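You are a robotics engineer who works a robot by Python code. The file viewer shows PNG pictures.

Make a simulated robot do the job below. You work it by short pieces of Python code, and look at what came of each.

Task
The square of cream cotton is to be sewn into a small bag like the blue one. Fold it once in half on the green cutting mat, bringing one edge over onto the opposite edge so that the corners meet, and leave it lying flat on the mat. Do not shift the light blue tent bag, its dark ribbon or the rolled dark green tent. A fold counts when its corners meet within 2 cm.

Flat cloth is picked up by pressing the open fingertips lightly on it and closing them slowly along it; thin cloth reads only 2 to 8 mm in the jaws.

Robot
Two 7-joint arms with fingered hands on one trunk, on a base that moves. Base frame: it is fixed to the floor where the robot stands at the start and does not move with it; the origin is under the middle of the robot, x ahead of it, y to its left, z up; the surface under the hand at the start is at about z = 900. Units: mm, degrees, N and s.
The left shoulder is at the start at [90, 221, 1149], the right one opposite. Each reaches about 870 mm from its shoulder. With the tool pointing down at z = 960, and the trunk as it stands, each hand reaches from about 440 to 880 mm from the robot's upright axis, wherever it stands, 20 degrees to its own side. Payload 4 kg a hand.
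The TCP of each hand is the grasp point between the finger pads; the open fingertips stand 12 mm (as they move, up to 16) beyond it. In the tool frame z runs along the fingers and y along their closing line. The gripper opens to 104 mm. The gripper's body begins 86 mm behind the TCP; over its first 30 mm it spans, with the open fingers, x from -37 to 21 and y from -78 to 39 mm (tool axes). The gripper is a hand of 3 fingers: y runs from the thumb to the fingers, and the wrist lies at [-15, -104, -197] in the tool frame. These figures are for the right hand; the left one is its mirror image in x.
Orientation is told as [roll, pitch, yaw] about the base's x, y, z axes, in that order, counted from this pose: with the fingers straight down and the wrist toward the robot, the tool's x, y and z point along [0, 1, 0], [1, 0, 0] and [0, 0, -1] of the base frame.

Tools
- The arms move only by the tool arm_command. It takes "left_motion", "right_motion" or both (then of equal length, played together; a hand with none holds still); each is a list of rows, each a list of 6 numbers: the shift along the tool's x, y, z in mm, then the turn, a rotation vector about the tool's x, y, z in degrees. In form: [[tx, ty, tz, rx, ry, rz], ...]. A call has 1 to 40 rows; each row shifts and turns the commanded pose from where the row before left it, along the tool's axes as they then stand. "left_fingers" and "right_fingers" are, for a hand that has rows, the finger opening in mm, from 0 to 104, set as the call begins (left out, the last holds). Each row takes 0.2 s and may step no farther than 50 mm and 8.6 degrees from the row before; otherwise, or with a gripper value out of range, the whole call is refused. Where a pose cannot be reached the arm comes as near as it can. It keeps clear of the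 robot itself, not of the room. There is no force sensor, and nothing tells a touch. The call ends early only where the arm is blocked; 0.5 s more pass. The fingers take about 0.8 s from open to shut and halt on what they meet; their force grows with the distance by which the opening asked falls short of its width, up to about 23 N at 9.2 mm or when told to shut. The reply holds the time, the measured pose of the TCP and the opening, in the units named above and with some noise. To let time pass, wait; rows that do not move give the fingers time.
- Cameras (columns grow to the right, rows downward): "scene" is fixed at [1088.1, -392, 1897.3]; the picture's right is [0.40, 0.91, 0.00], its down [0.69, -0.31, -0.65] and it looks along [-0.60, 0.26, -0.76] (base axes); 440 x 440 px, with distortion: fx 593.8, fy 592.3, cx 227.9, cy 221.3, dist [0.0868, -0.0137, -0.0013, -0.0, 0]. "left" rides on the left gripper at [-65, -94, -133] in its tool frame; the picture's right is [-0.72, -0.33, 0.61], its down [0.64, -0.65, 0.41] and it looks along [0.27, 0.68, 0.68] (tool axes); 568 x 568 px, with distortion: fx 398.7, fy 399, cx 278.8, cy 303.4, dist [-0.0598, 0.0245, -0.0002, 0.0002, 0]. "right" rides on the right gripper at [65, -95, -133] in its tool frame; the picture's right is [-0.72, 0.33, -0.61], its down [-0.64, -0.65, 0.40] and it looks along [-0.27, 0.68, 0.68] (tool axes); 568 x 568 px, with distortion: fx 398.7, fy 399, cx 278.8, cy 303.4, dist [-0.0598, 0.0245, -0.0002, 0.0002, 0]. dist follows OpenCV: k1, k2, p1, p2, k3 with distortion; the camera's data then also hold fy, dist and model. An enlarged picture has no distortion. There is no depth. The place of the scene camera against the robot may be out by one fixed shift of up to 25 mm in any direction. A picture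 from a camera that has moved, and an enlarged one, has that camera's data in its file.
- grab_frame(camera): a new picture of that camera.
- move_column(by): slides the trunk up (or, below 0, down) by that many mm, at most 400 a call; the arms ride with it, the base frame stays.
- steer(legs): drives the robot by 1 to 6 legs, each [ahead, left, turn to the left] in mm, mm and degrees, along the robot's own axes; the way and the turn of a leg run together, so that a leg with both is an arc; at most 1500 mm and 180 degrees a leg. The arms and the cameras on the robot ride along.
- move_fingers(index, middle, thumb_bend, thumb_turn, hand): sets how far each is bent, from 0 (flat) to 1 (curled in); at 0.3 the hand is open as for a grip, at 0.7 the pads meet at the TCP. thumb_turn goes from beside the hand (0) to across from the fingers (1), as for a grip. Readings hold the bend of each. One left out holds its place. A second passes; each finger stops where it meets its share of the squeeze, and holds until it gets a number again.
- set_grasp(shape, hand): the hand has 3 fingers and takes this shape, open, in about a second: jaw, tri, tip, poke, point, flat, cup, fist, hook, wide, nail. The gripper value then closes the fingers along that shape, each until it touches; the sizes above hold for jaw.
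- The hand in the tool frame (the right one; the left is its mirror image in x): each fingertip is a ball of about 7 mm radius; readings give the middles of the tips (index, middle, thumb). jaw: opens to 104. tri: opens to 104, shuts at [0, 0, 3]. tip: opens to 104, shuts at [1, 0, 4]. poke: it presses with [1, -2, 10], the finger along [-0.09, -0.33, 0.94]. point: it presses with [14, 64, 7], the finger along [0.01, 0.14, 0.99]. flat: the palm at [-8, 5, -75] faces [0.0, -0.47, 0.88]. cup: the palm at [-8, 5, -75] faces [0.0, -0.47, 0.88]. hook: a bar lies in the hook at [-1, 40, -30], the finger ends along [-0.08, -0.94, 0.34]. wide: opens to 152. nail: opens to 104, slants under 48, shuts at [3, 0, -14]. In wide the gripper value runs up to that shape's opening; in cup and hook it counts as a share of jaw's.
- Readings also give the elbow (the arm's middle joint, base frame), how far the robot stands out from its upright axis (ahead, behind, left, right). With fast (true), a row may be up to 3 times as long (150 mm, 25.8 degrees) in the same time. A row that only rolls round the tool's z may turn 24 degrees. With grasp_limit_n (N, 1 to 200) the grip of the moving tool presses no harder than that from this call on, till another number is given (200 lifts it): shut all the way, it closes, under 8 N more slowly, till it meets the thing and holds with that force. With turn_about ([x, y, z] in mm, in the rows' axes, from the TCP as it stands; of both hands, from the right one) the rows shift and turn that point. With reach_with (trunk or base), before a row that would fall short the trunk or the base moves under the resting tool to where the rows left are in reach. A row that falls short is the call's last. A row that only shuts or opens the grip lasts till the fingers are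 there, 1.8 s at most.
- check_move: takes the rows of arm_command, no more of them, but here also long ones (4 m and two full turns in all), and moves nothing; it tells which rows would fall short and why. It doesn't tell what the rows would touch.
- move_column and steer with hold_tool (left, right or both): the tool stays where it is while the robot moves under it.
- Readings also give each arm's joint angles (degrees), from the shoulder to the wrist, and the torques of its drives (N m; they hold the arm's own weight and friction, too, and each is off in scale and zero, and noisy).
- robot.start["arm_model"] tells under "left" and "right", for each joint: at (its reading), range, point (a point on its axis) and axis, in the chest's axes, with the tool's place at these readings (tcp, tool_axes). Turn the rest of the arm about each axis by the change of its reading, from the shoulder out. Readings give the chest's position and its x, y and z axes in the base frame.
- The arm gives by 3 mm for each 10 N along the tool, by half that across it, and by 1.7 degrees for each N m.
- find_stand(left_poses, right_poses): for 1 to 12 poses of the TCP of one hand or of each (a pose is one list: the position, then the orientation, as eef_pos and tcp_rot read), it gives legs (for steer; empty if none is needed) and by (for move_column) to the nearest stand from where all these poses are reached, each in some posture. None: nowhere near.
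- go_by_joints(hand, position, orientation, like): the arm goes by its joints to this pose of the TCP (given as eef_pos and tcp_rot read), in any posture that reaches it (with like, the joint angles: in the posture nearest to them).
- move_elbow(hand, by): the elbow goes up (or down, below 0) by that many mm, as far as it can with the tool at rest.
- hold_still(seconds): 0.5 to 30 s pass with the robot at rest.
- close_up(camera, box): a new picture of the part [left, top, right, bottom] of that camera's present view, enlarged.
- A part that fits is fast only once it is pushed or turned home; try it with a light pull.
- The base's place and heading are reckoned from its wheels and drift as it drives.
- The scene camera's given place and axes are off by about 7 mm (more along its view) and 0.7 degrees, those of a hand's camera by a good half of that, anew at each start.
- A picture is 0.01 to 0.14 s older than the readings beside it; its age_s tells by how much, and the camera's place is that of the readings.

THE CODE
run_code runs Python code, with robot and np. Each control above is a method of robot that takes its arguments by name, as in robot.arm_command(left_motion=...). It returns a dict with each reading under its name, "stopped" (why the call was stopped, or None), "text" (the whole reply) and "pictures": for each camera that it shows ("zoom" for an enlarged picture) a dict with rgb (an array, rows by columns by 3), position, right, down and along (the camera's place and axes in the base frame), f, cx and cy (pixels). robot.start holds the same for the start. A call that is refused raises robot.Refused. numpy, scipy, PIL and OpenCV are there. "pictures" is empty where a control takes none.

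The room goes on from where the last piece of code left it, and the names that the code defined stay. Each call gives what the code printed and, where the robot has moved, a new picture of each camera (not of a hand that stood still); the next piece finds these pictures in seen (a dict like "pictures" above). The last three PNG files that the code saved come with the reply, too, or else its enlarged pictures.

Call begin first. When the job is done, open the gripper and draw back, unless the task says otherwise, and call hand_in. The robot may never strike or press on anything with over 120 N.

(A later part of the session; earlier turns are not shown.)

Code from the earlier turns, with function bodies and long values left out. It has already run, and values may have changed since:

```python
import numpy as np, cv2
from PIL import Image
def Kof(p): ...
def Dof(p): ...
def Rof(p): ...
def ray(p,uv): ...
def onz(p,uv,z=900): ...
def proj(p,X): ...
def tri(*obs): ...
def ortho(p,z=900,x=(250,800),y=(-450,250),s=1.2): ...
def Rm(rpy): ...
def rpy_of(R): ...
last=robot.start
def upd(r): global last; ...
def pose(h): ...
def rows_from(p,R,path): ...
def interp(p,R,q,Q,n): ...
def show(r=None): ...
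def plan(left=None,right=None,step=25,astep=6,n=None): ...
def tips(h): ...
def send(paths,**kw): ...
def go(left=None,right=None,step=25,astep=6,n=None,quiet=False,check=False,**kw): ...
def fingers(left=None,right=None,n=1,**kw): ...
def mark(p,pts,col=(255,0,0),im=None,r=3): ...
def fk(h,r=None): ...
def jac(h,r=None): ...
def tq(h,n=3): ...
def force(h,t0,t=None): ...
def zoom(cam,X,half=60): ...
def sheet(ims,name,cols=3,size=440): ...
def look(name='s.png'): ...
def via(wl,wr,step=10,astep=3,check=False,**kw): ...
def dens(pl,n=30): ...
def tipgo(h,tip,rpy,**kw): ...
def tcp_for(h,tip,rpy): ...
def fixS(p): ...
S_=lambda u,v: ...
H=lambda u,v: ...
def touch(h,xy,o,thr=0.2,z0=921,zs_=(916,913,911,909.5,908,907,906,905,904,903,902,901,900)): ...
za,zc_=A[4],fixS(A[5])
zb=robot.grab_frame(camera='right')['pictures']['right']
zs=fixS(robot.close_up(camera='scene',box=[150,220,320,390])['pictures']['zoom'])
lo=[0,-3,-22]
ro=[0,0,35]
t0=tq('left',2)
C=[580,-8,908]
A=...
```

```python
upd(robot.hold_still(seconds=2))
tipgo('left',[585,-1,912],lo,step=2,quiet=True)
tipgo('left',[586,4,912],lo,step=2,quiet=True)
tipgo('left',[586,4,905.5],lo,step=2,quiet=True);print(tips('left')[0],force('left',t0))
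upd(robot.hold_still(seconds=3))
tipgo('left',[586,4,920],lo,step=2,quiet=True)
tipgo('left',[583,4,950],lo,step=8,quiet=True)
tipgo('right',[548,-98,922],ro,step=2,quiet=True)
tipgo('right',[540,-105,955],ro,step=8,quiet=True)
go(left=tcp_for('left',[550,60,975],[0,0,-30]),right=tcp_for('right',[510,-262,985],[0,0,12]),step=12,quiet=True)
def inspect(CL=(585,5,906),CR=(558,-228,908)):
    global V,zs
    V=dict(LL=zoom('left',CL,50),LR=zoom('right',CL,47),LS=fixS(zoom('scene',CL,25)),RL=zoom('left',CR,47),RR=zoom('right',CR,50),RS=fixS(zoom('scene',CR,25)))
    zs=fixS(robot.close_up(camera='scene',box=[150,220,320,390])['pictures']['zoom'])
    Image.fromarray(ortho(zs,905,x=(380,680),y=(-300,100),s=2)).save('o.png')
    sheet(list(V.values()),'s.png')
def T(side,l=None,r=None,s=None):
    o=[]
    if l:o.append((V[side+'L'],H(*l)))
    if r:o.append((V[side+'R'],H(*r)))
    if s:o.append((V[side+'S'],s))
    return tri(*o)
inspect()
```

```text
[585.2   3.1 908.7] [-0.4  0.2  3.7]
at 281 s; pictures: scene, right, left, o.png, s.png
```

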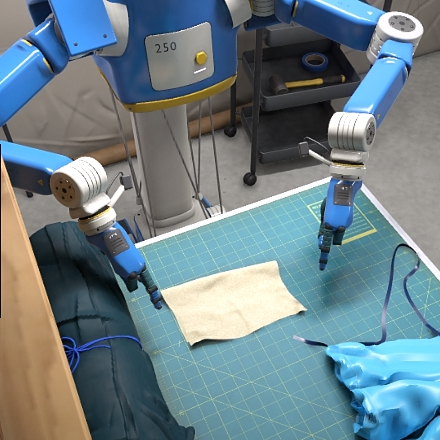

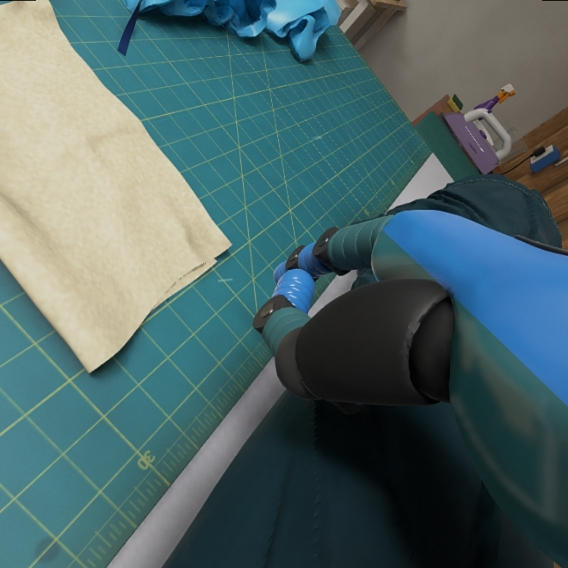

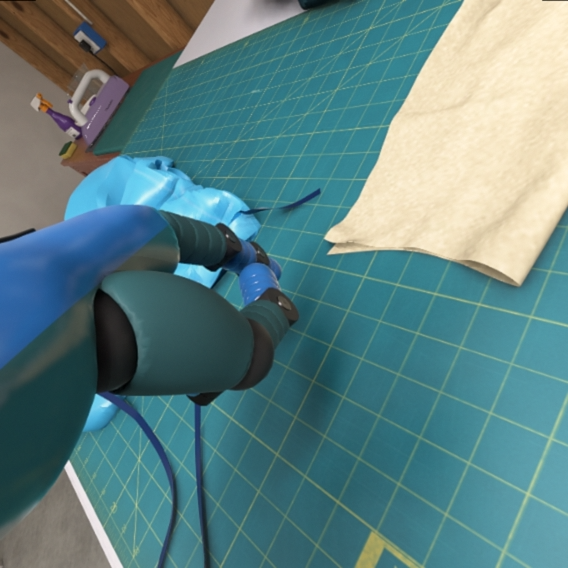

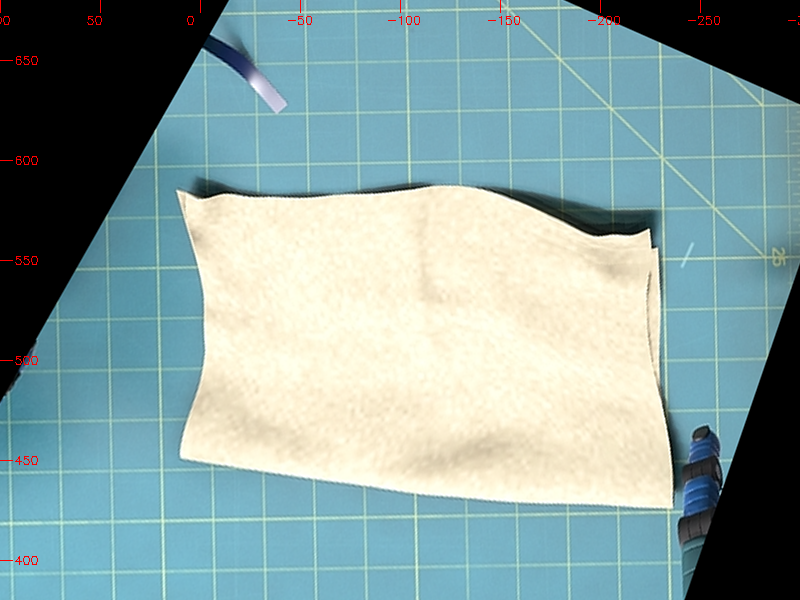

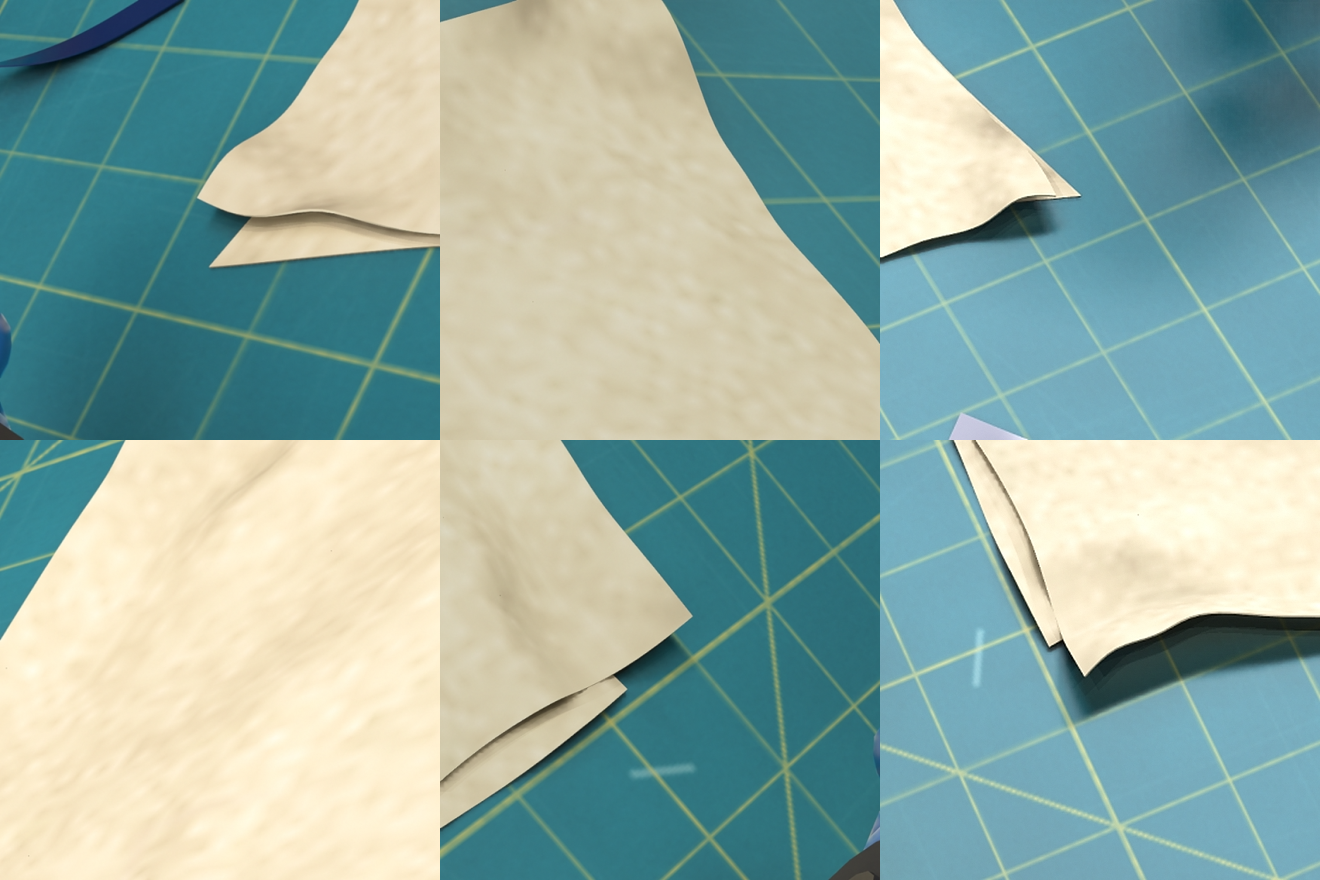

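```python
def gaps(tl,ll,tr,lr):
    for n,a,b in(('left',tl,ll),('right',tr,lr)):
        d=a[0]-b[0];print(n,'top',a,'low',b,'d',d,'xy',round(np.linalg.norm(d[:2]),1),'3d',round(np.linalg.norm(d),1))
gaps(T('L',l=(197,198),s=(175,195)),T('L',l=(209,267),s=(201,196)),T('R',r=(253,176),s=(205,237)),T('R',r=(187,249),s=(170,207)))
```

```text
left top (array([587. ,   4.2, 911.8]), [0.1, 0.1]) low (array([585.2,  12.5, 903.6]), [0.2, 0.2]) d [ 1.7 -8.3  8.2] xy 8.5 3d 11.8
right top (array([ 569.3, -224.8,  910. ]), [0.3, 0.3]) low (array([ 554.7, -227.5,  900.8]), [0.3, 0.3]) d [14.6  2.7  9.2] xy 14.9 3d 17.5
at 281 s; pictures: none, as the robot has not moved
```

```python
ro=[0,0,15]
go(left=tcp_for('left',[530,-20,985],[0,0,-35]),right=tcp_for('right',[571,-168,945],ro),step=12,quiet=True)
zr,t0r=touch('right',(571,-168),ro,thr=0.12)
C=[555,-200,908]
A=[zoom('left',C,80),zoom('scene',C,40)]
for x in (566,561):
    tipgo('right',[x,-168.5,zr],ro,step=1.5,quiet=True);print(tips('right')[0],force('right',t0r))
    A+=[zoom('left',C,80),zoom('scene',C,40)]
sheet(A[0::2]+A[1::2],'s.png')
```

```text
right touch cmd z 905 tip [ 569.1 -168.7  907.5] [0.18, -0.22, 0.01] [ 0.1 -0.4  2.8]
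[ 564.6 -168.1  907.6] [1.5 0.3 3.2]
[ 559.4 -168.8  908.5] [1.6 0.4 1.9]
at 293 s; pictures: scene, right, left, s.png
```

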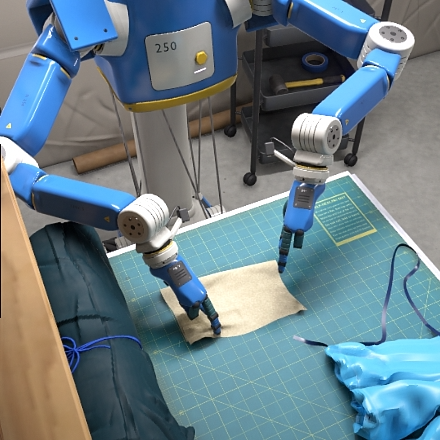

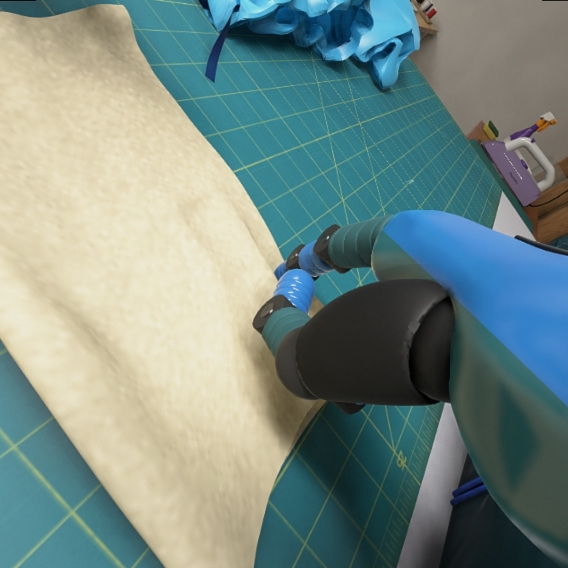

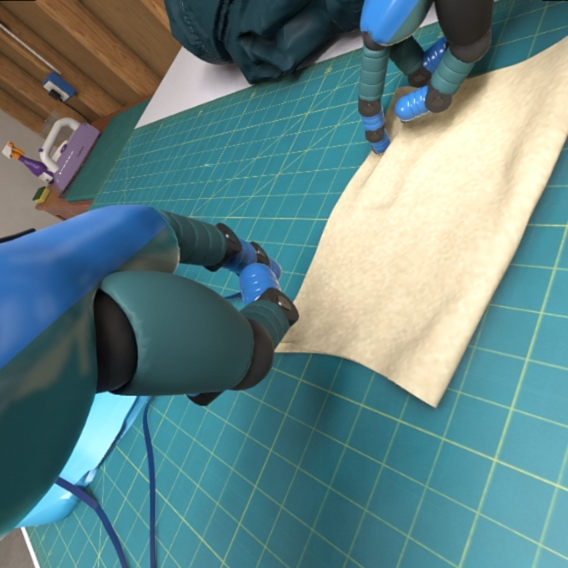

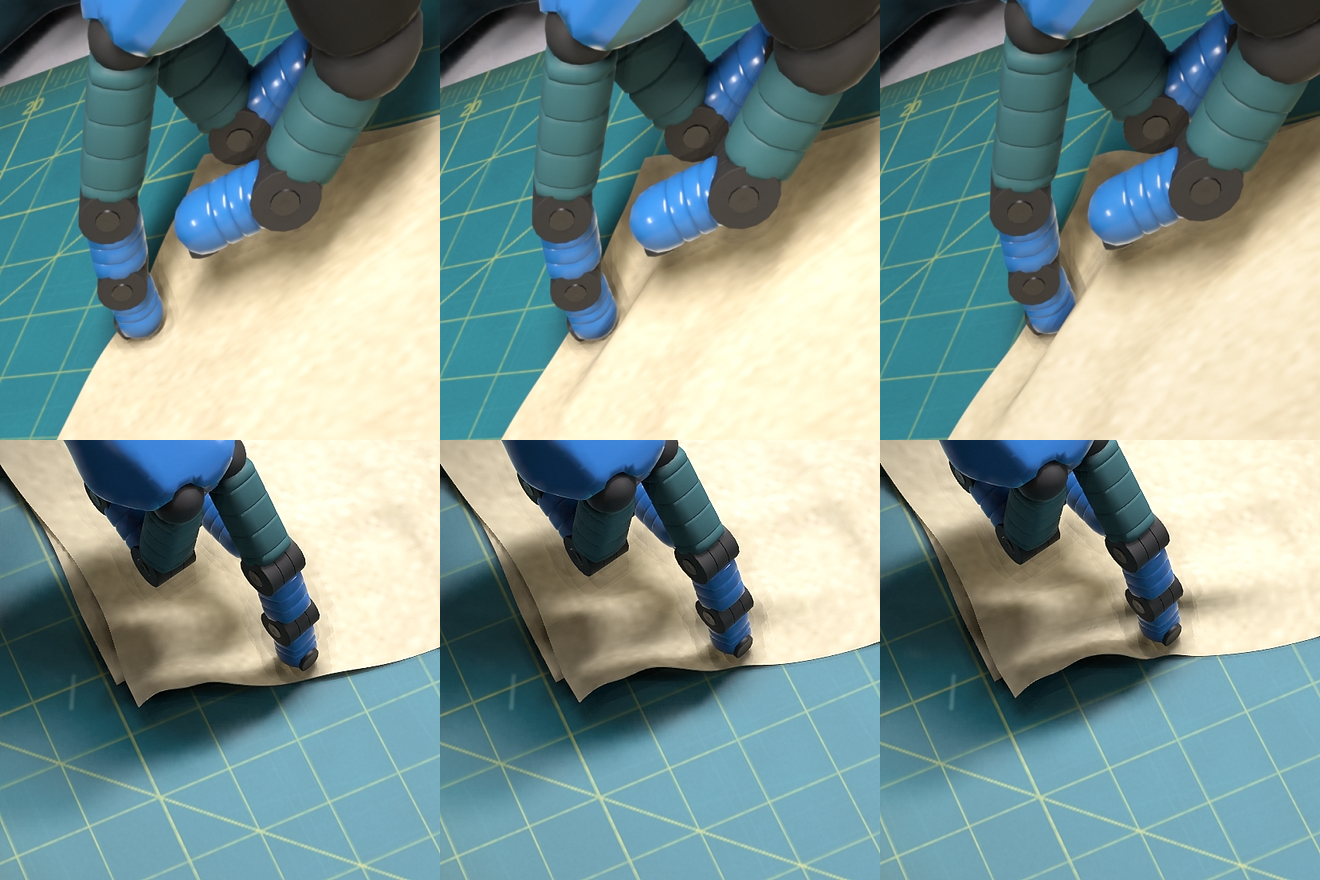

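```python
tipgo('right',[561,-168.5,918],ro,step=2,quiet=True)
tipgo('right',[555,-170,955],ro,step=8,quiet=True)
go(right=tcp_for('right',[510,-262,985],[0,0,12]),step=12,quiet=True)
inspect()
```

```text
at 299 s; pictures: scene, right, o.png, s.png
```

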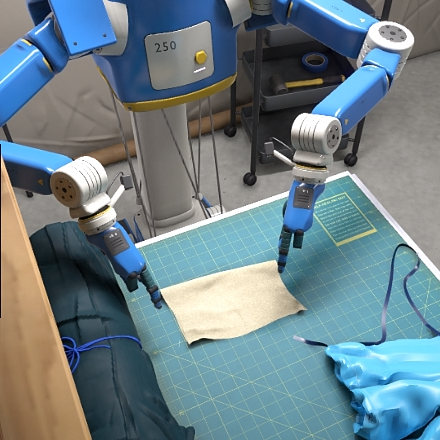

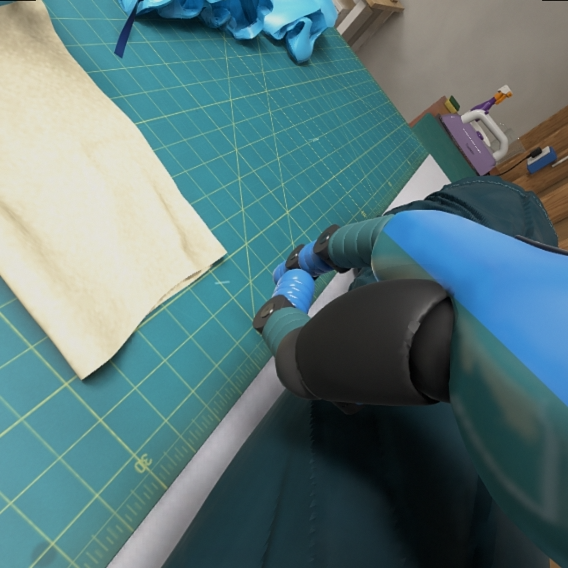

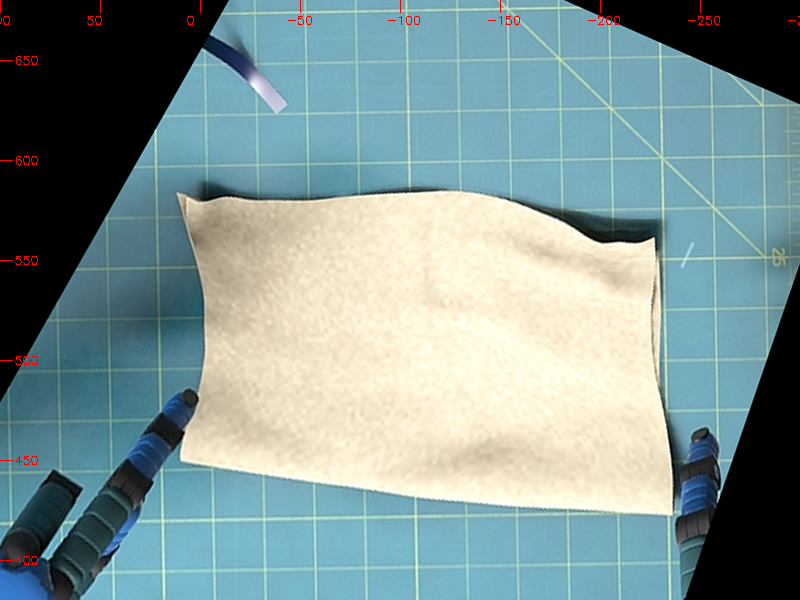

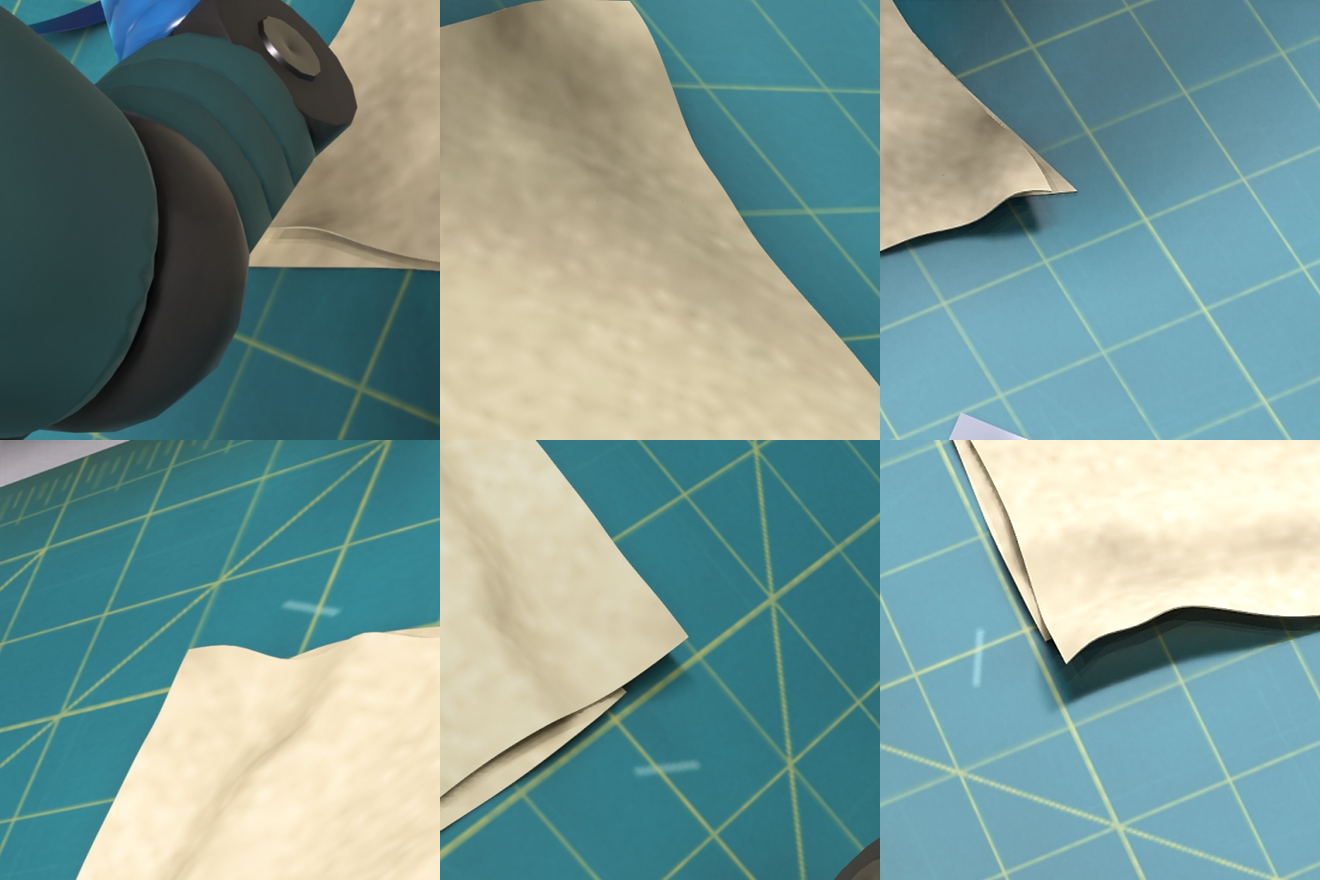

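```python
a=T('R',l=(188,210),r=(248,197),s=(187,223));b=T('R',r=(186,252),s=(166,202));print(a,b,a[0]-b[0])
ro=[0,3,8]
go(left=tcp_for('left',[500,-60,985],[0,0,-35]),right=tcp_for('right',[462,-205,945],ro),step=12,quiet=True)
tipgo('right',[462,-205,925],ro,step=5,quiet=True)
tipgo('right',[462,-205,911],ro,step=2,quiet=True);print(tips('right')[0],last['right_elbow'])
C=[490,-215,908];CR=(558,-228,908)
A=[zoom('left',C,110),zoom('scene',CR,25)]
for x in (454,446):
    tipgo('right',[x,-205,911],ro,step=1.5,quiet=True);print(tips('right')[0])
    A+=[zoom('left',C,110),zoom('scene',CR,25)]
sheet(A[0::2]+A[1::2],'s.png')
```

```text
(array([ 564.1, -227.8,  911.2]), [1.5, 1.0, 1.1]) (array([ 553.5, -227.8,  901.2]), [0.4, 0.4]) [10.7  0.  10. ]
[ 462.3 -206.1  913.4] [86.6, -490.0, 1099.2]
[ 454.5 -205.1  913.1]
[ 445.5 -203.5  911. ]
at 307 s; pictures: scene, right, left, s.png
```

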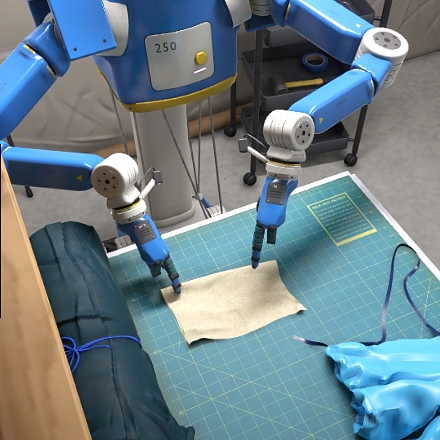

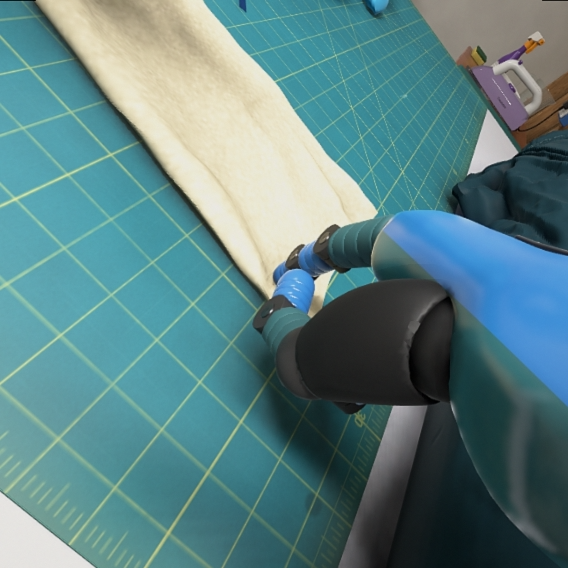

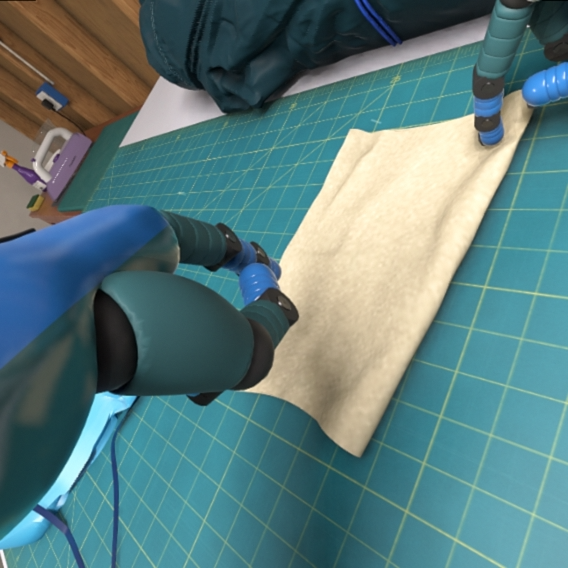

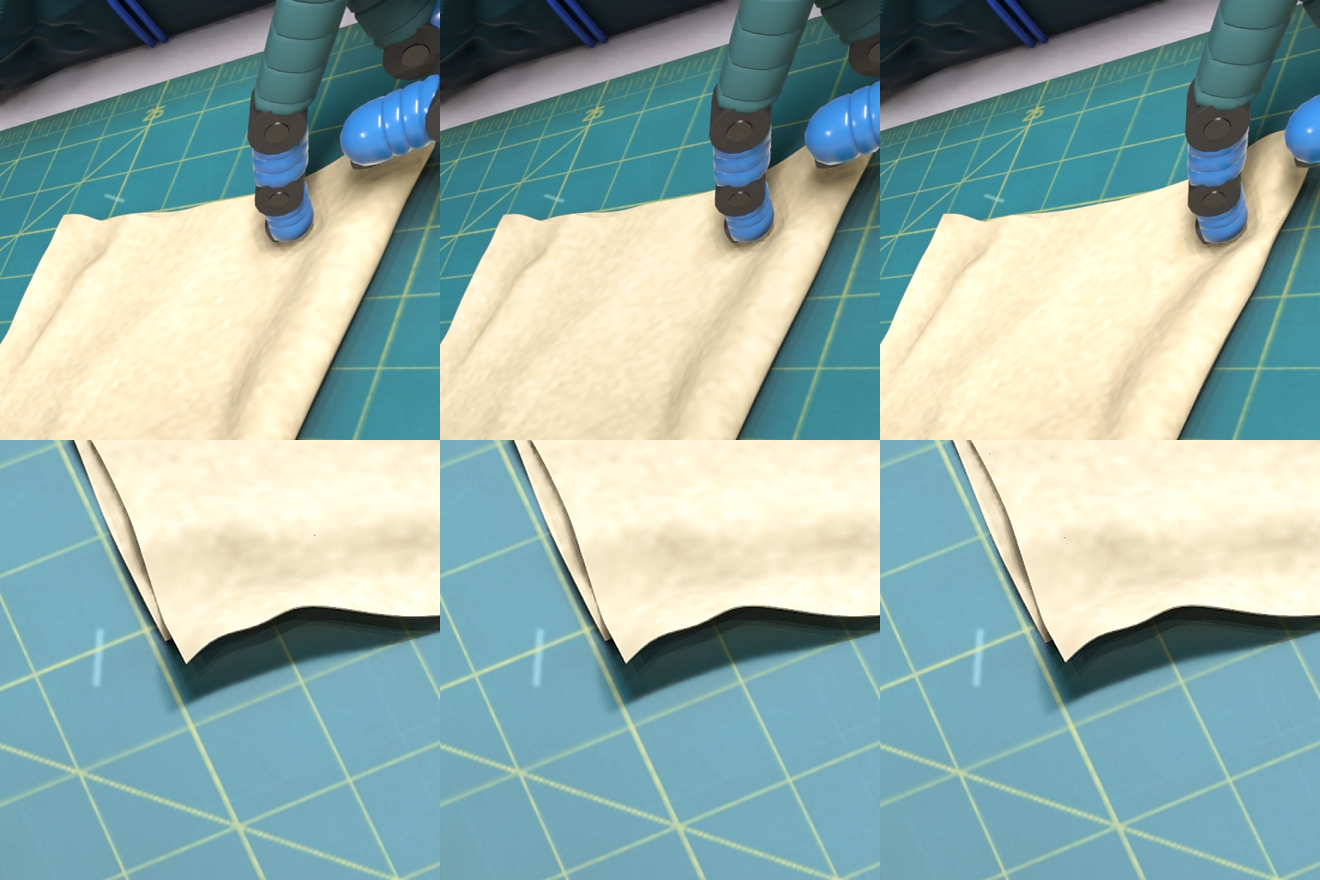

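```python
tipgo('right',[446,-205,925],ro,step=3,quiet=True)
tipgo('right',[500,-205,925],ro,step=10,quiet=True)
zr,t0r=touch('right',(500,-205),ro,thr=0.08,zs_=(915,912,910.5,909.5,908.7,908,907.3,906.6,906,905))
A=[zoom('left',C,110),zoom('scene',CR,25)]
for x in (496,492):
    tipgo('right',[x,-205,zr],ro,step=1,quiet=True);print(tips('right')[0],force('right',t0r))
    A+=[zoom('left',C,110),zoom('scene',CR,25)]
sheet(A[0::2]+A[1::2],'s.png')
```

```text
right touch cmd z 907.3 tip [ 501.  -206.4  909.6] [0.08, -0.04, -0.02] [ 0.1 -0.2  0.8]
[ 496.  -204.8  909.6] [0.1 0.2 0.7]
[ 491.5 -205.5  909.8] [ 0.5 -0.2 -0.4]
at 318 s; pictures: scene, right, s.png
```

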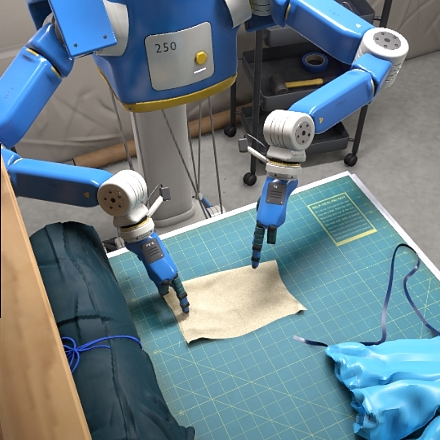

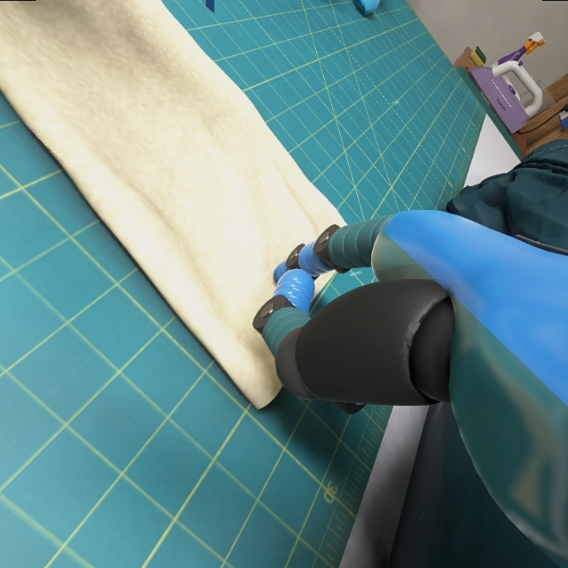

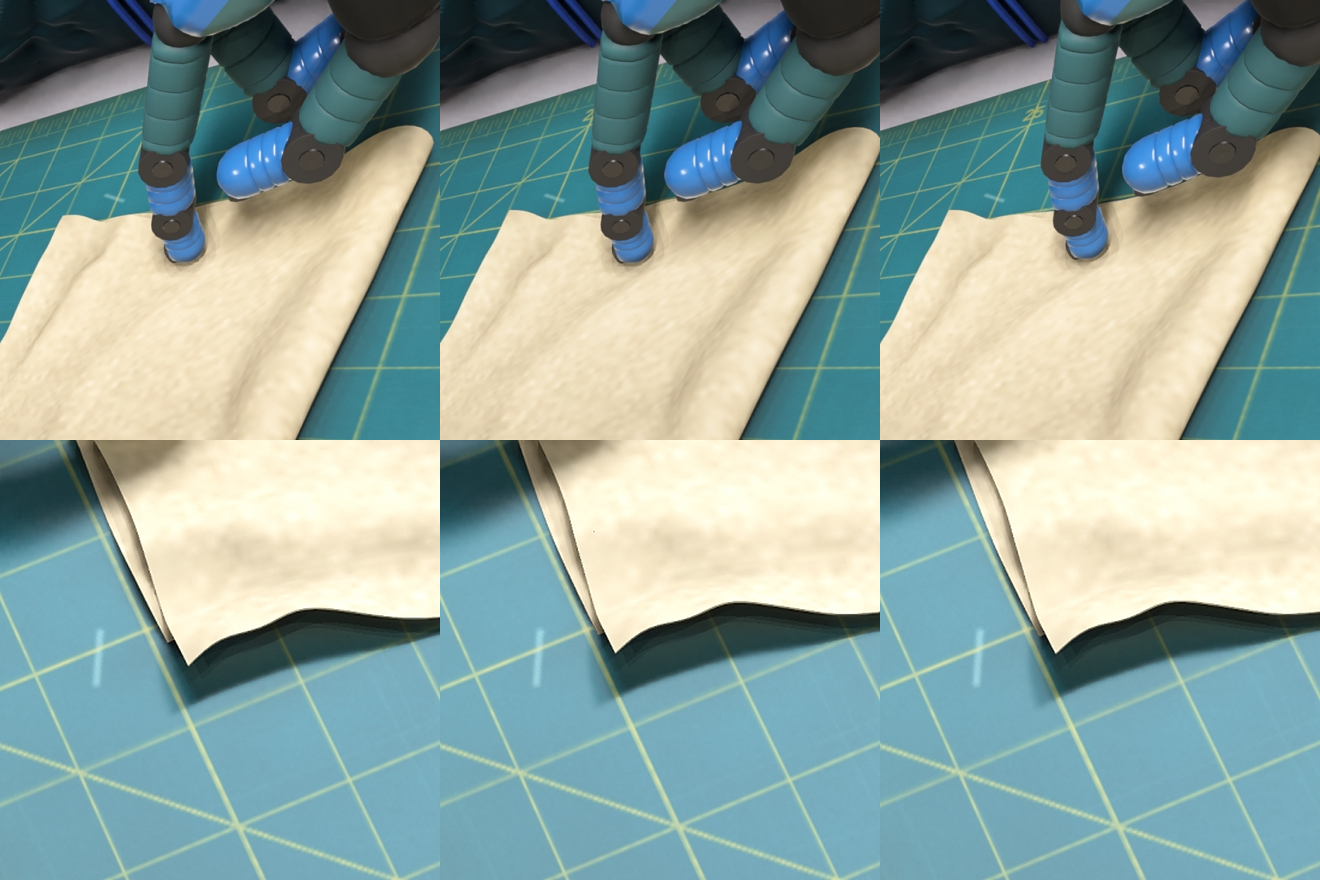

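```python
A=[]
for x,dz in ((488,-0.6),(484,-0.6),(480,-0.6)):
    tipgo('right',[x,-205,zr+dz],ro,step=1,quiet=True);print(tips('right')[0],force('right',t0r))
    A+=[zoom('left',C,110),zoom('scene',CR,25)]
sheet(A[0::2]+A[1::2],'s.png')
```

```text
[ 488.4 -205.8  908.2] [-0.1 -0.   2. ]
[ 483.6 -205.6  908.5] [ 0.8 -0.2  1.7]
[ 481.5 -205.9  909.6] [0.7 0.5 2.5]
at 322 s; pictures: scene, right, s.png
```

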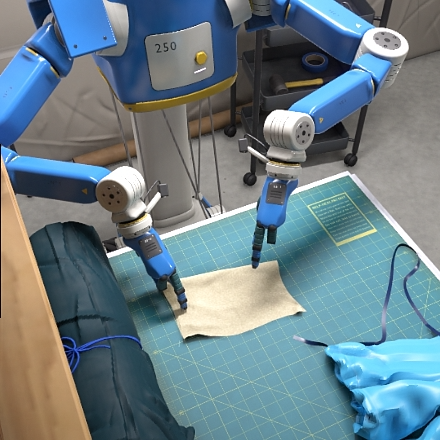

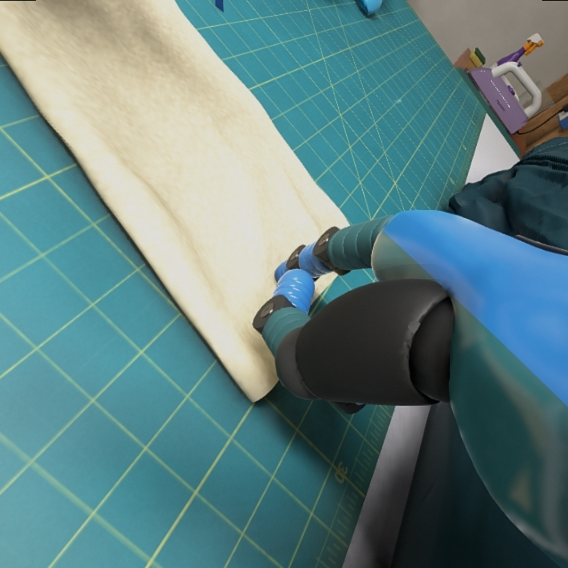

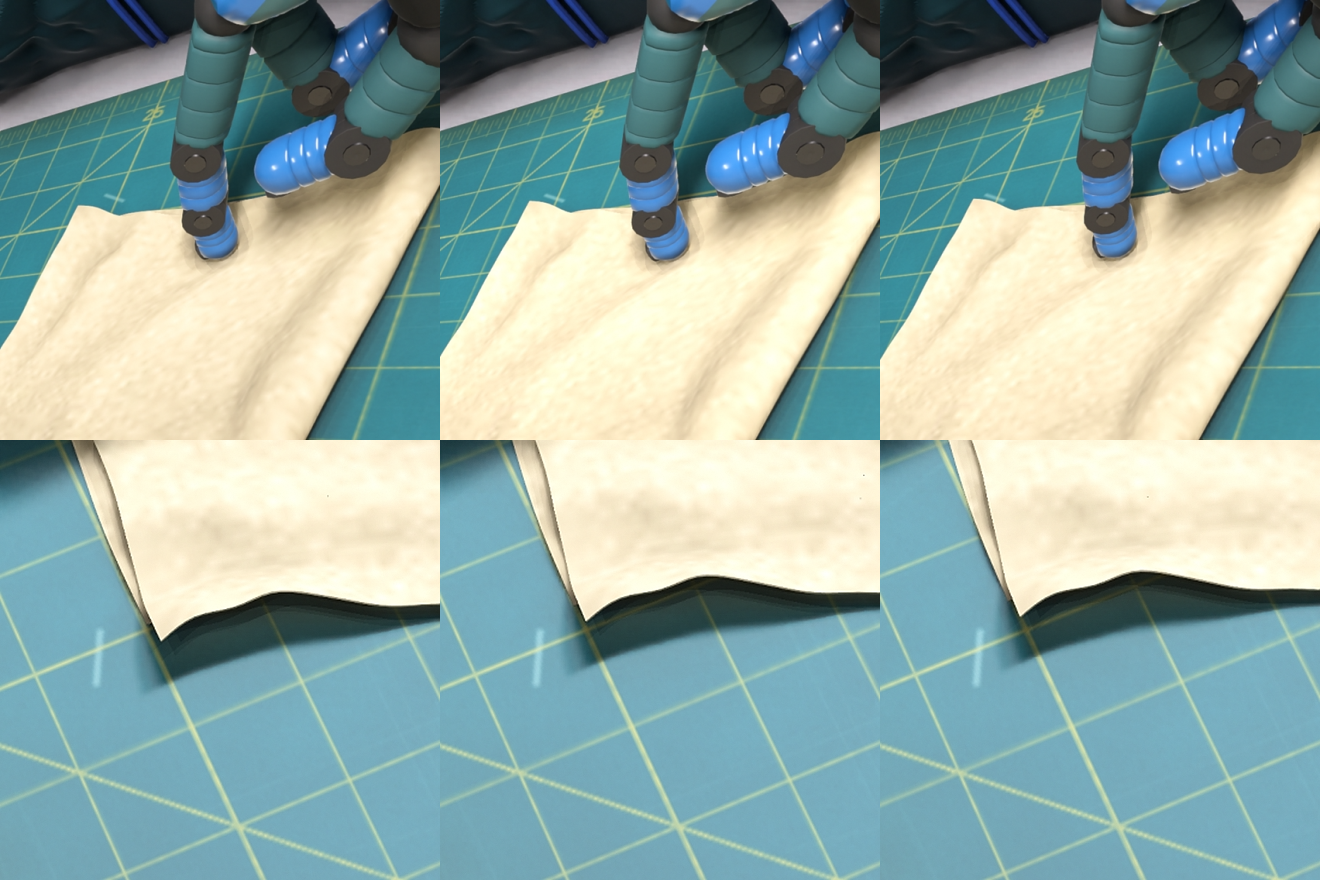

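```python
tipgo('right',[480,-205,920],ro,step=2,quiet=True)
tipgo('right',[480,-205,950],ro,step=8,quiet=True)
go(left=tcp_for('left',[500,45,985],[0,0,-35]),right=tcp_for('right',[490,-262,990],[0,0,18]),step=12,quiet=True)
inspect(CL=(585,5,906),CR=(548,-228,908))
```

```text
at 328 s; pictures: scene, right, left, o.png, s.png
```

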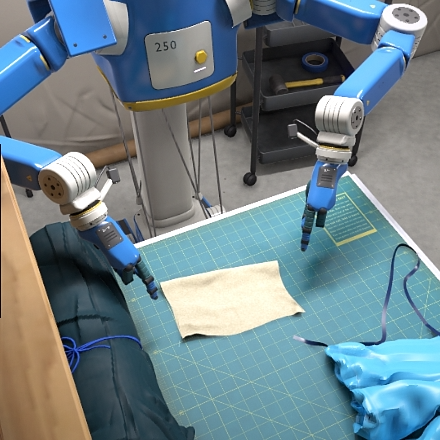

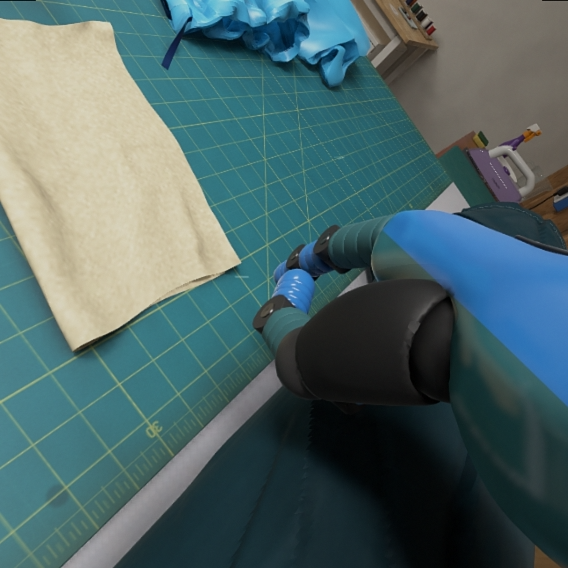

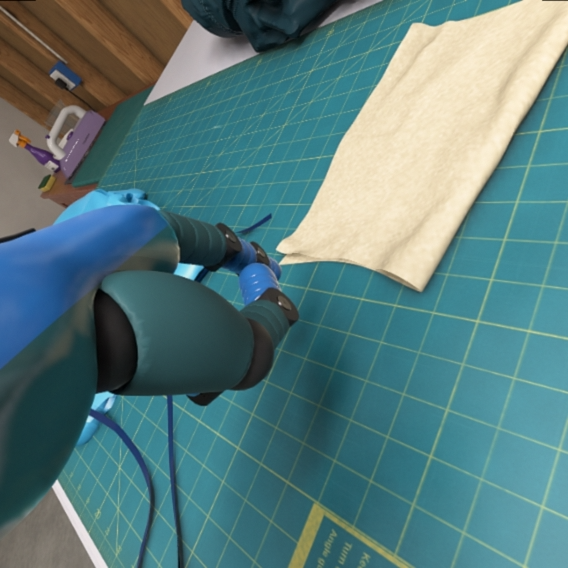

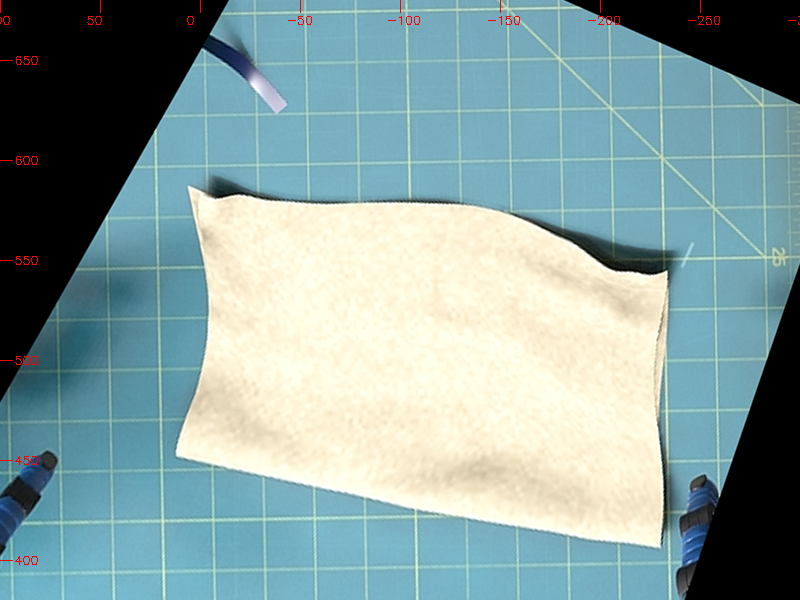

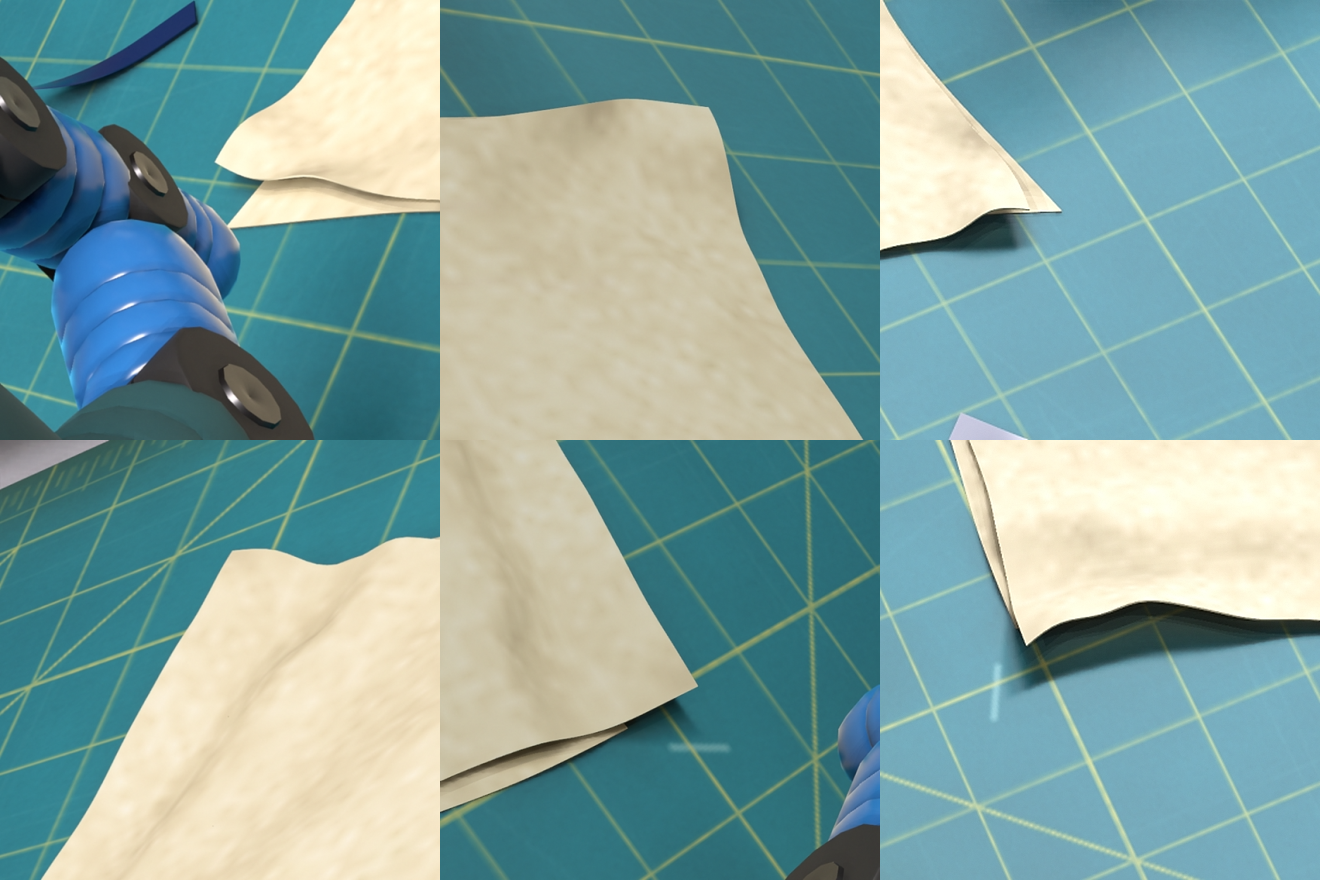

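```python
gaps(T('L',l=(215,161),r=(269,107),s=(149,209)),T('L',l=(229,228),s=(181,211)),T('R',l=(232,111),r=(258,246),s=(147,206)),T('R',r=(187,288),s=(138,190)))
e1=zoom('left',[465,10,908],47);e2=zoom('right',[425,-228,908],50);e3=fixS(zoom('scene',[425,-228,908],25));e4=fixS(zoom('scene',[465,10,908],25))
sheet([e1,e4,e2,e3],'s.png',cols=2)
```

```text
left top (array([587.5,  -3.6, 911.5]), [0.9, 0.7, 1.0]) low (array([586.4,   6. , 903.2]), [1.0, 1.0]) d [ 1.1 -9.6  8.3] xy 9.7 3d 12.7
right top (array([ 547.9, -235.2,  912.2]), [1.7, 0.5, 1.7]) low (array([ 538.5, -233.3,  900.6]), [0.3, 0.3]) d [ 9.3 -1.9 11.7] xy 9.5 3d 15.1
at 328 s; pictures: s.png
```

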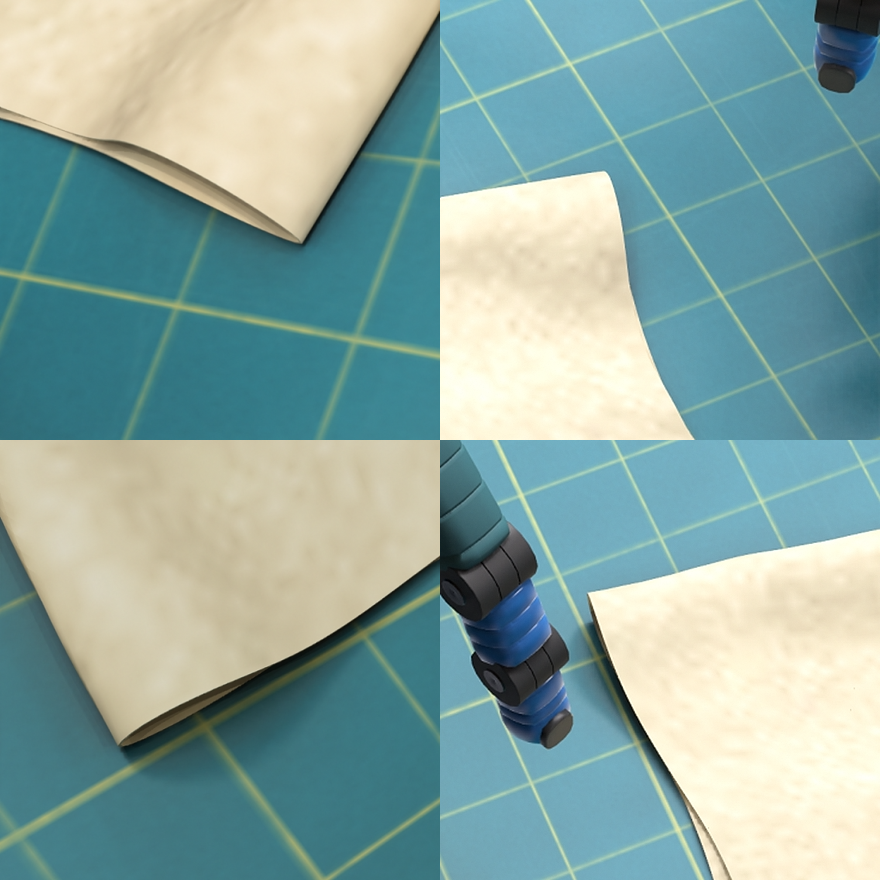

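```python
def match(pa,ua,pb,cb):
    cb=dens(cb,20)
    for u in ua:
        c=[tri((pa,H(*u)),(pb,tuple(v))) for v in cb];c=[x for x in c if 895<x[0][2]<935]
        if c: print(u,min(c,key=lambda x:x[1][0]))
match(e1,[(303,243),(270,212),(230,186),(190,163),(150,146),(110,140),(60,130)],e4,[(165,172),(172,180),(180,205),(186,245),(191,290),(202,330),(220,375),(255,439)])
match(e2,[(122,305),(150,282),(190,261),(240,238),(300,215),(360,182)],e3,[(149,152),(155,180),(168,210),(190,250),(215,290),(240,320),(262,360),(290,439)])
```

```text
(303, 243) (array([454. ,  10.9, 906.8]), [0.4, 0.4])
(270, 212) (array([457.2,   9.1, 911.5]), [0.3, 0.3])
(230, 186) (array([461.3,   7.8, 915.8]), [0.0, 0.0])
(190, 163) (array([466.2,   6.6, 918.6]), [0.0, 0.0])
(150, 146) (array([472.7,   5. , 918.9]), [0.0, 0.0])
(110, 140) (array([483.4,   2. , 912.4]), [0.0, 0.0])
(60, 130) (array([495.8,  -1. , 907. ]), [0.0, 0.0])
(122, 305) (array([ 410.3, -230.1,  903.6]), [0.0, 0.0])
(150, 282) (array([ 411.4, -230.6,  911.8]), [0.0, 0.0])
(190, 261) (array([ 414.9, -231.4,  916.2]), [0.0, 0.0])
(240, 238) (array([ 420. , -232.4,  919.5]), [0.0, 0.0])
(300, 215) (array([ 426.4, -233.8,  922.7]), [0.2, 0.2])
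(360, 182) (array([ 431.4, -234.9,  930. ]), [0.2, 0.2])
at 328 s; pictures: none, as the robot has not moved
```

```python
lo=[0,0,-30];ro=[0,3,15]
FL_=np.array([452,11.]);FR_=np.array([408,-231.]);ud=(FR_-FL_)/np.linalg.norm(FR_-FL_);nd=np.array([-ud[1],ud[0]]);print(nd,np.linalg.norm(FR_-FL_))
def fp(s,off=8): return FL_+ud*s+nd*off
def pat(pl=None,pr=None,zl=906,zr=905.5,hold=1.5):
    def tg(z1,z2): return dict(left=tcp_for('left',[*(pl+np.array([2,1.5])),z1],lo) if pl is not None else None,right=tcp_for('right',[*pr,z2],ro) if pr is not None else None)
    go(**tg(936,936),step=12,quiet=True)
    go(**tg(915,915),step=4,quiet=True)
    tl,tr=np.array(last['left_joint torques']),np.array(last['right_joint torques'])
    go(**tg(zl,zr),step=1.5,quiet=True)
    upd(robot.hold_still(seconds=hold))
    print(tips('left')[0],force('left',tl),tips('right')[0],force('right',tr))
    go(**tg(918,918),step=3,quiet=True)
    go(**tg(936,936),step=8,quiet=True)
pat(fp(10),fp(236))
pat(fp(35),fp(211))
go(left=tcp_for('left',[500,45,985],[0,0,-35]),right=tcp_for('right',[490,-262,990],[0,0,18]),step=12,quiet=True)
inspect(CL=(585,5,906),CR=(548,-228,908))
e1=zoom('left',[465,10,908],47);e2=zoom('right',[425,-228,908],50);e3=fixS(zoom('scene',[425,-228,908],25));e4=fixS(zoom('scene',[465,10,908],25))
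sheet([e1,e4,e2,e3],'e.png',cols=2)
```

```text
[ 1.  -0.2] 245.96747752497686
[459.1   1.1 910.5] [ 0.8 -0.9  4.7] [ 419.  -221.9  909.3] [0.9 1.1 3.2]
[455.1 -24.  909.9] [0.5 0.6 4.9] [ 422.9 -197.7  909.5] [ 0.1 -0.3  5.1]
at 348 s; pictures: scene, right, o.png, s.png, e.png
```

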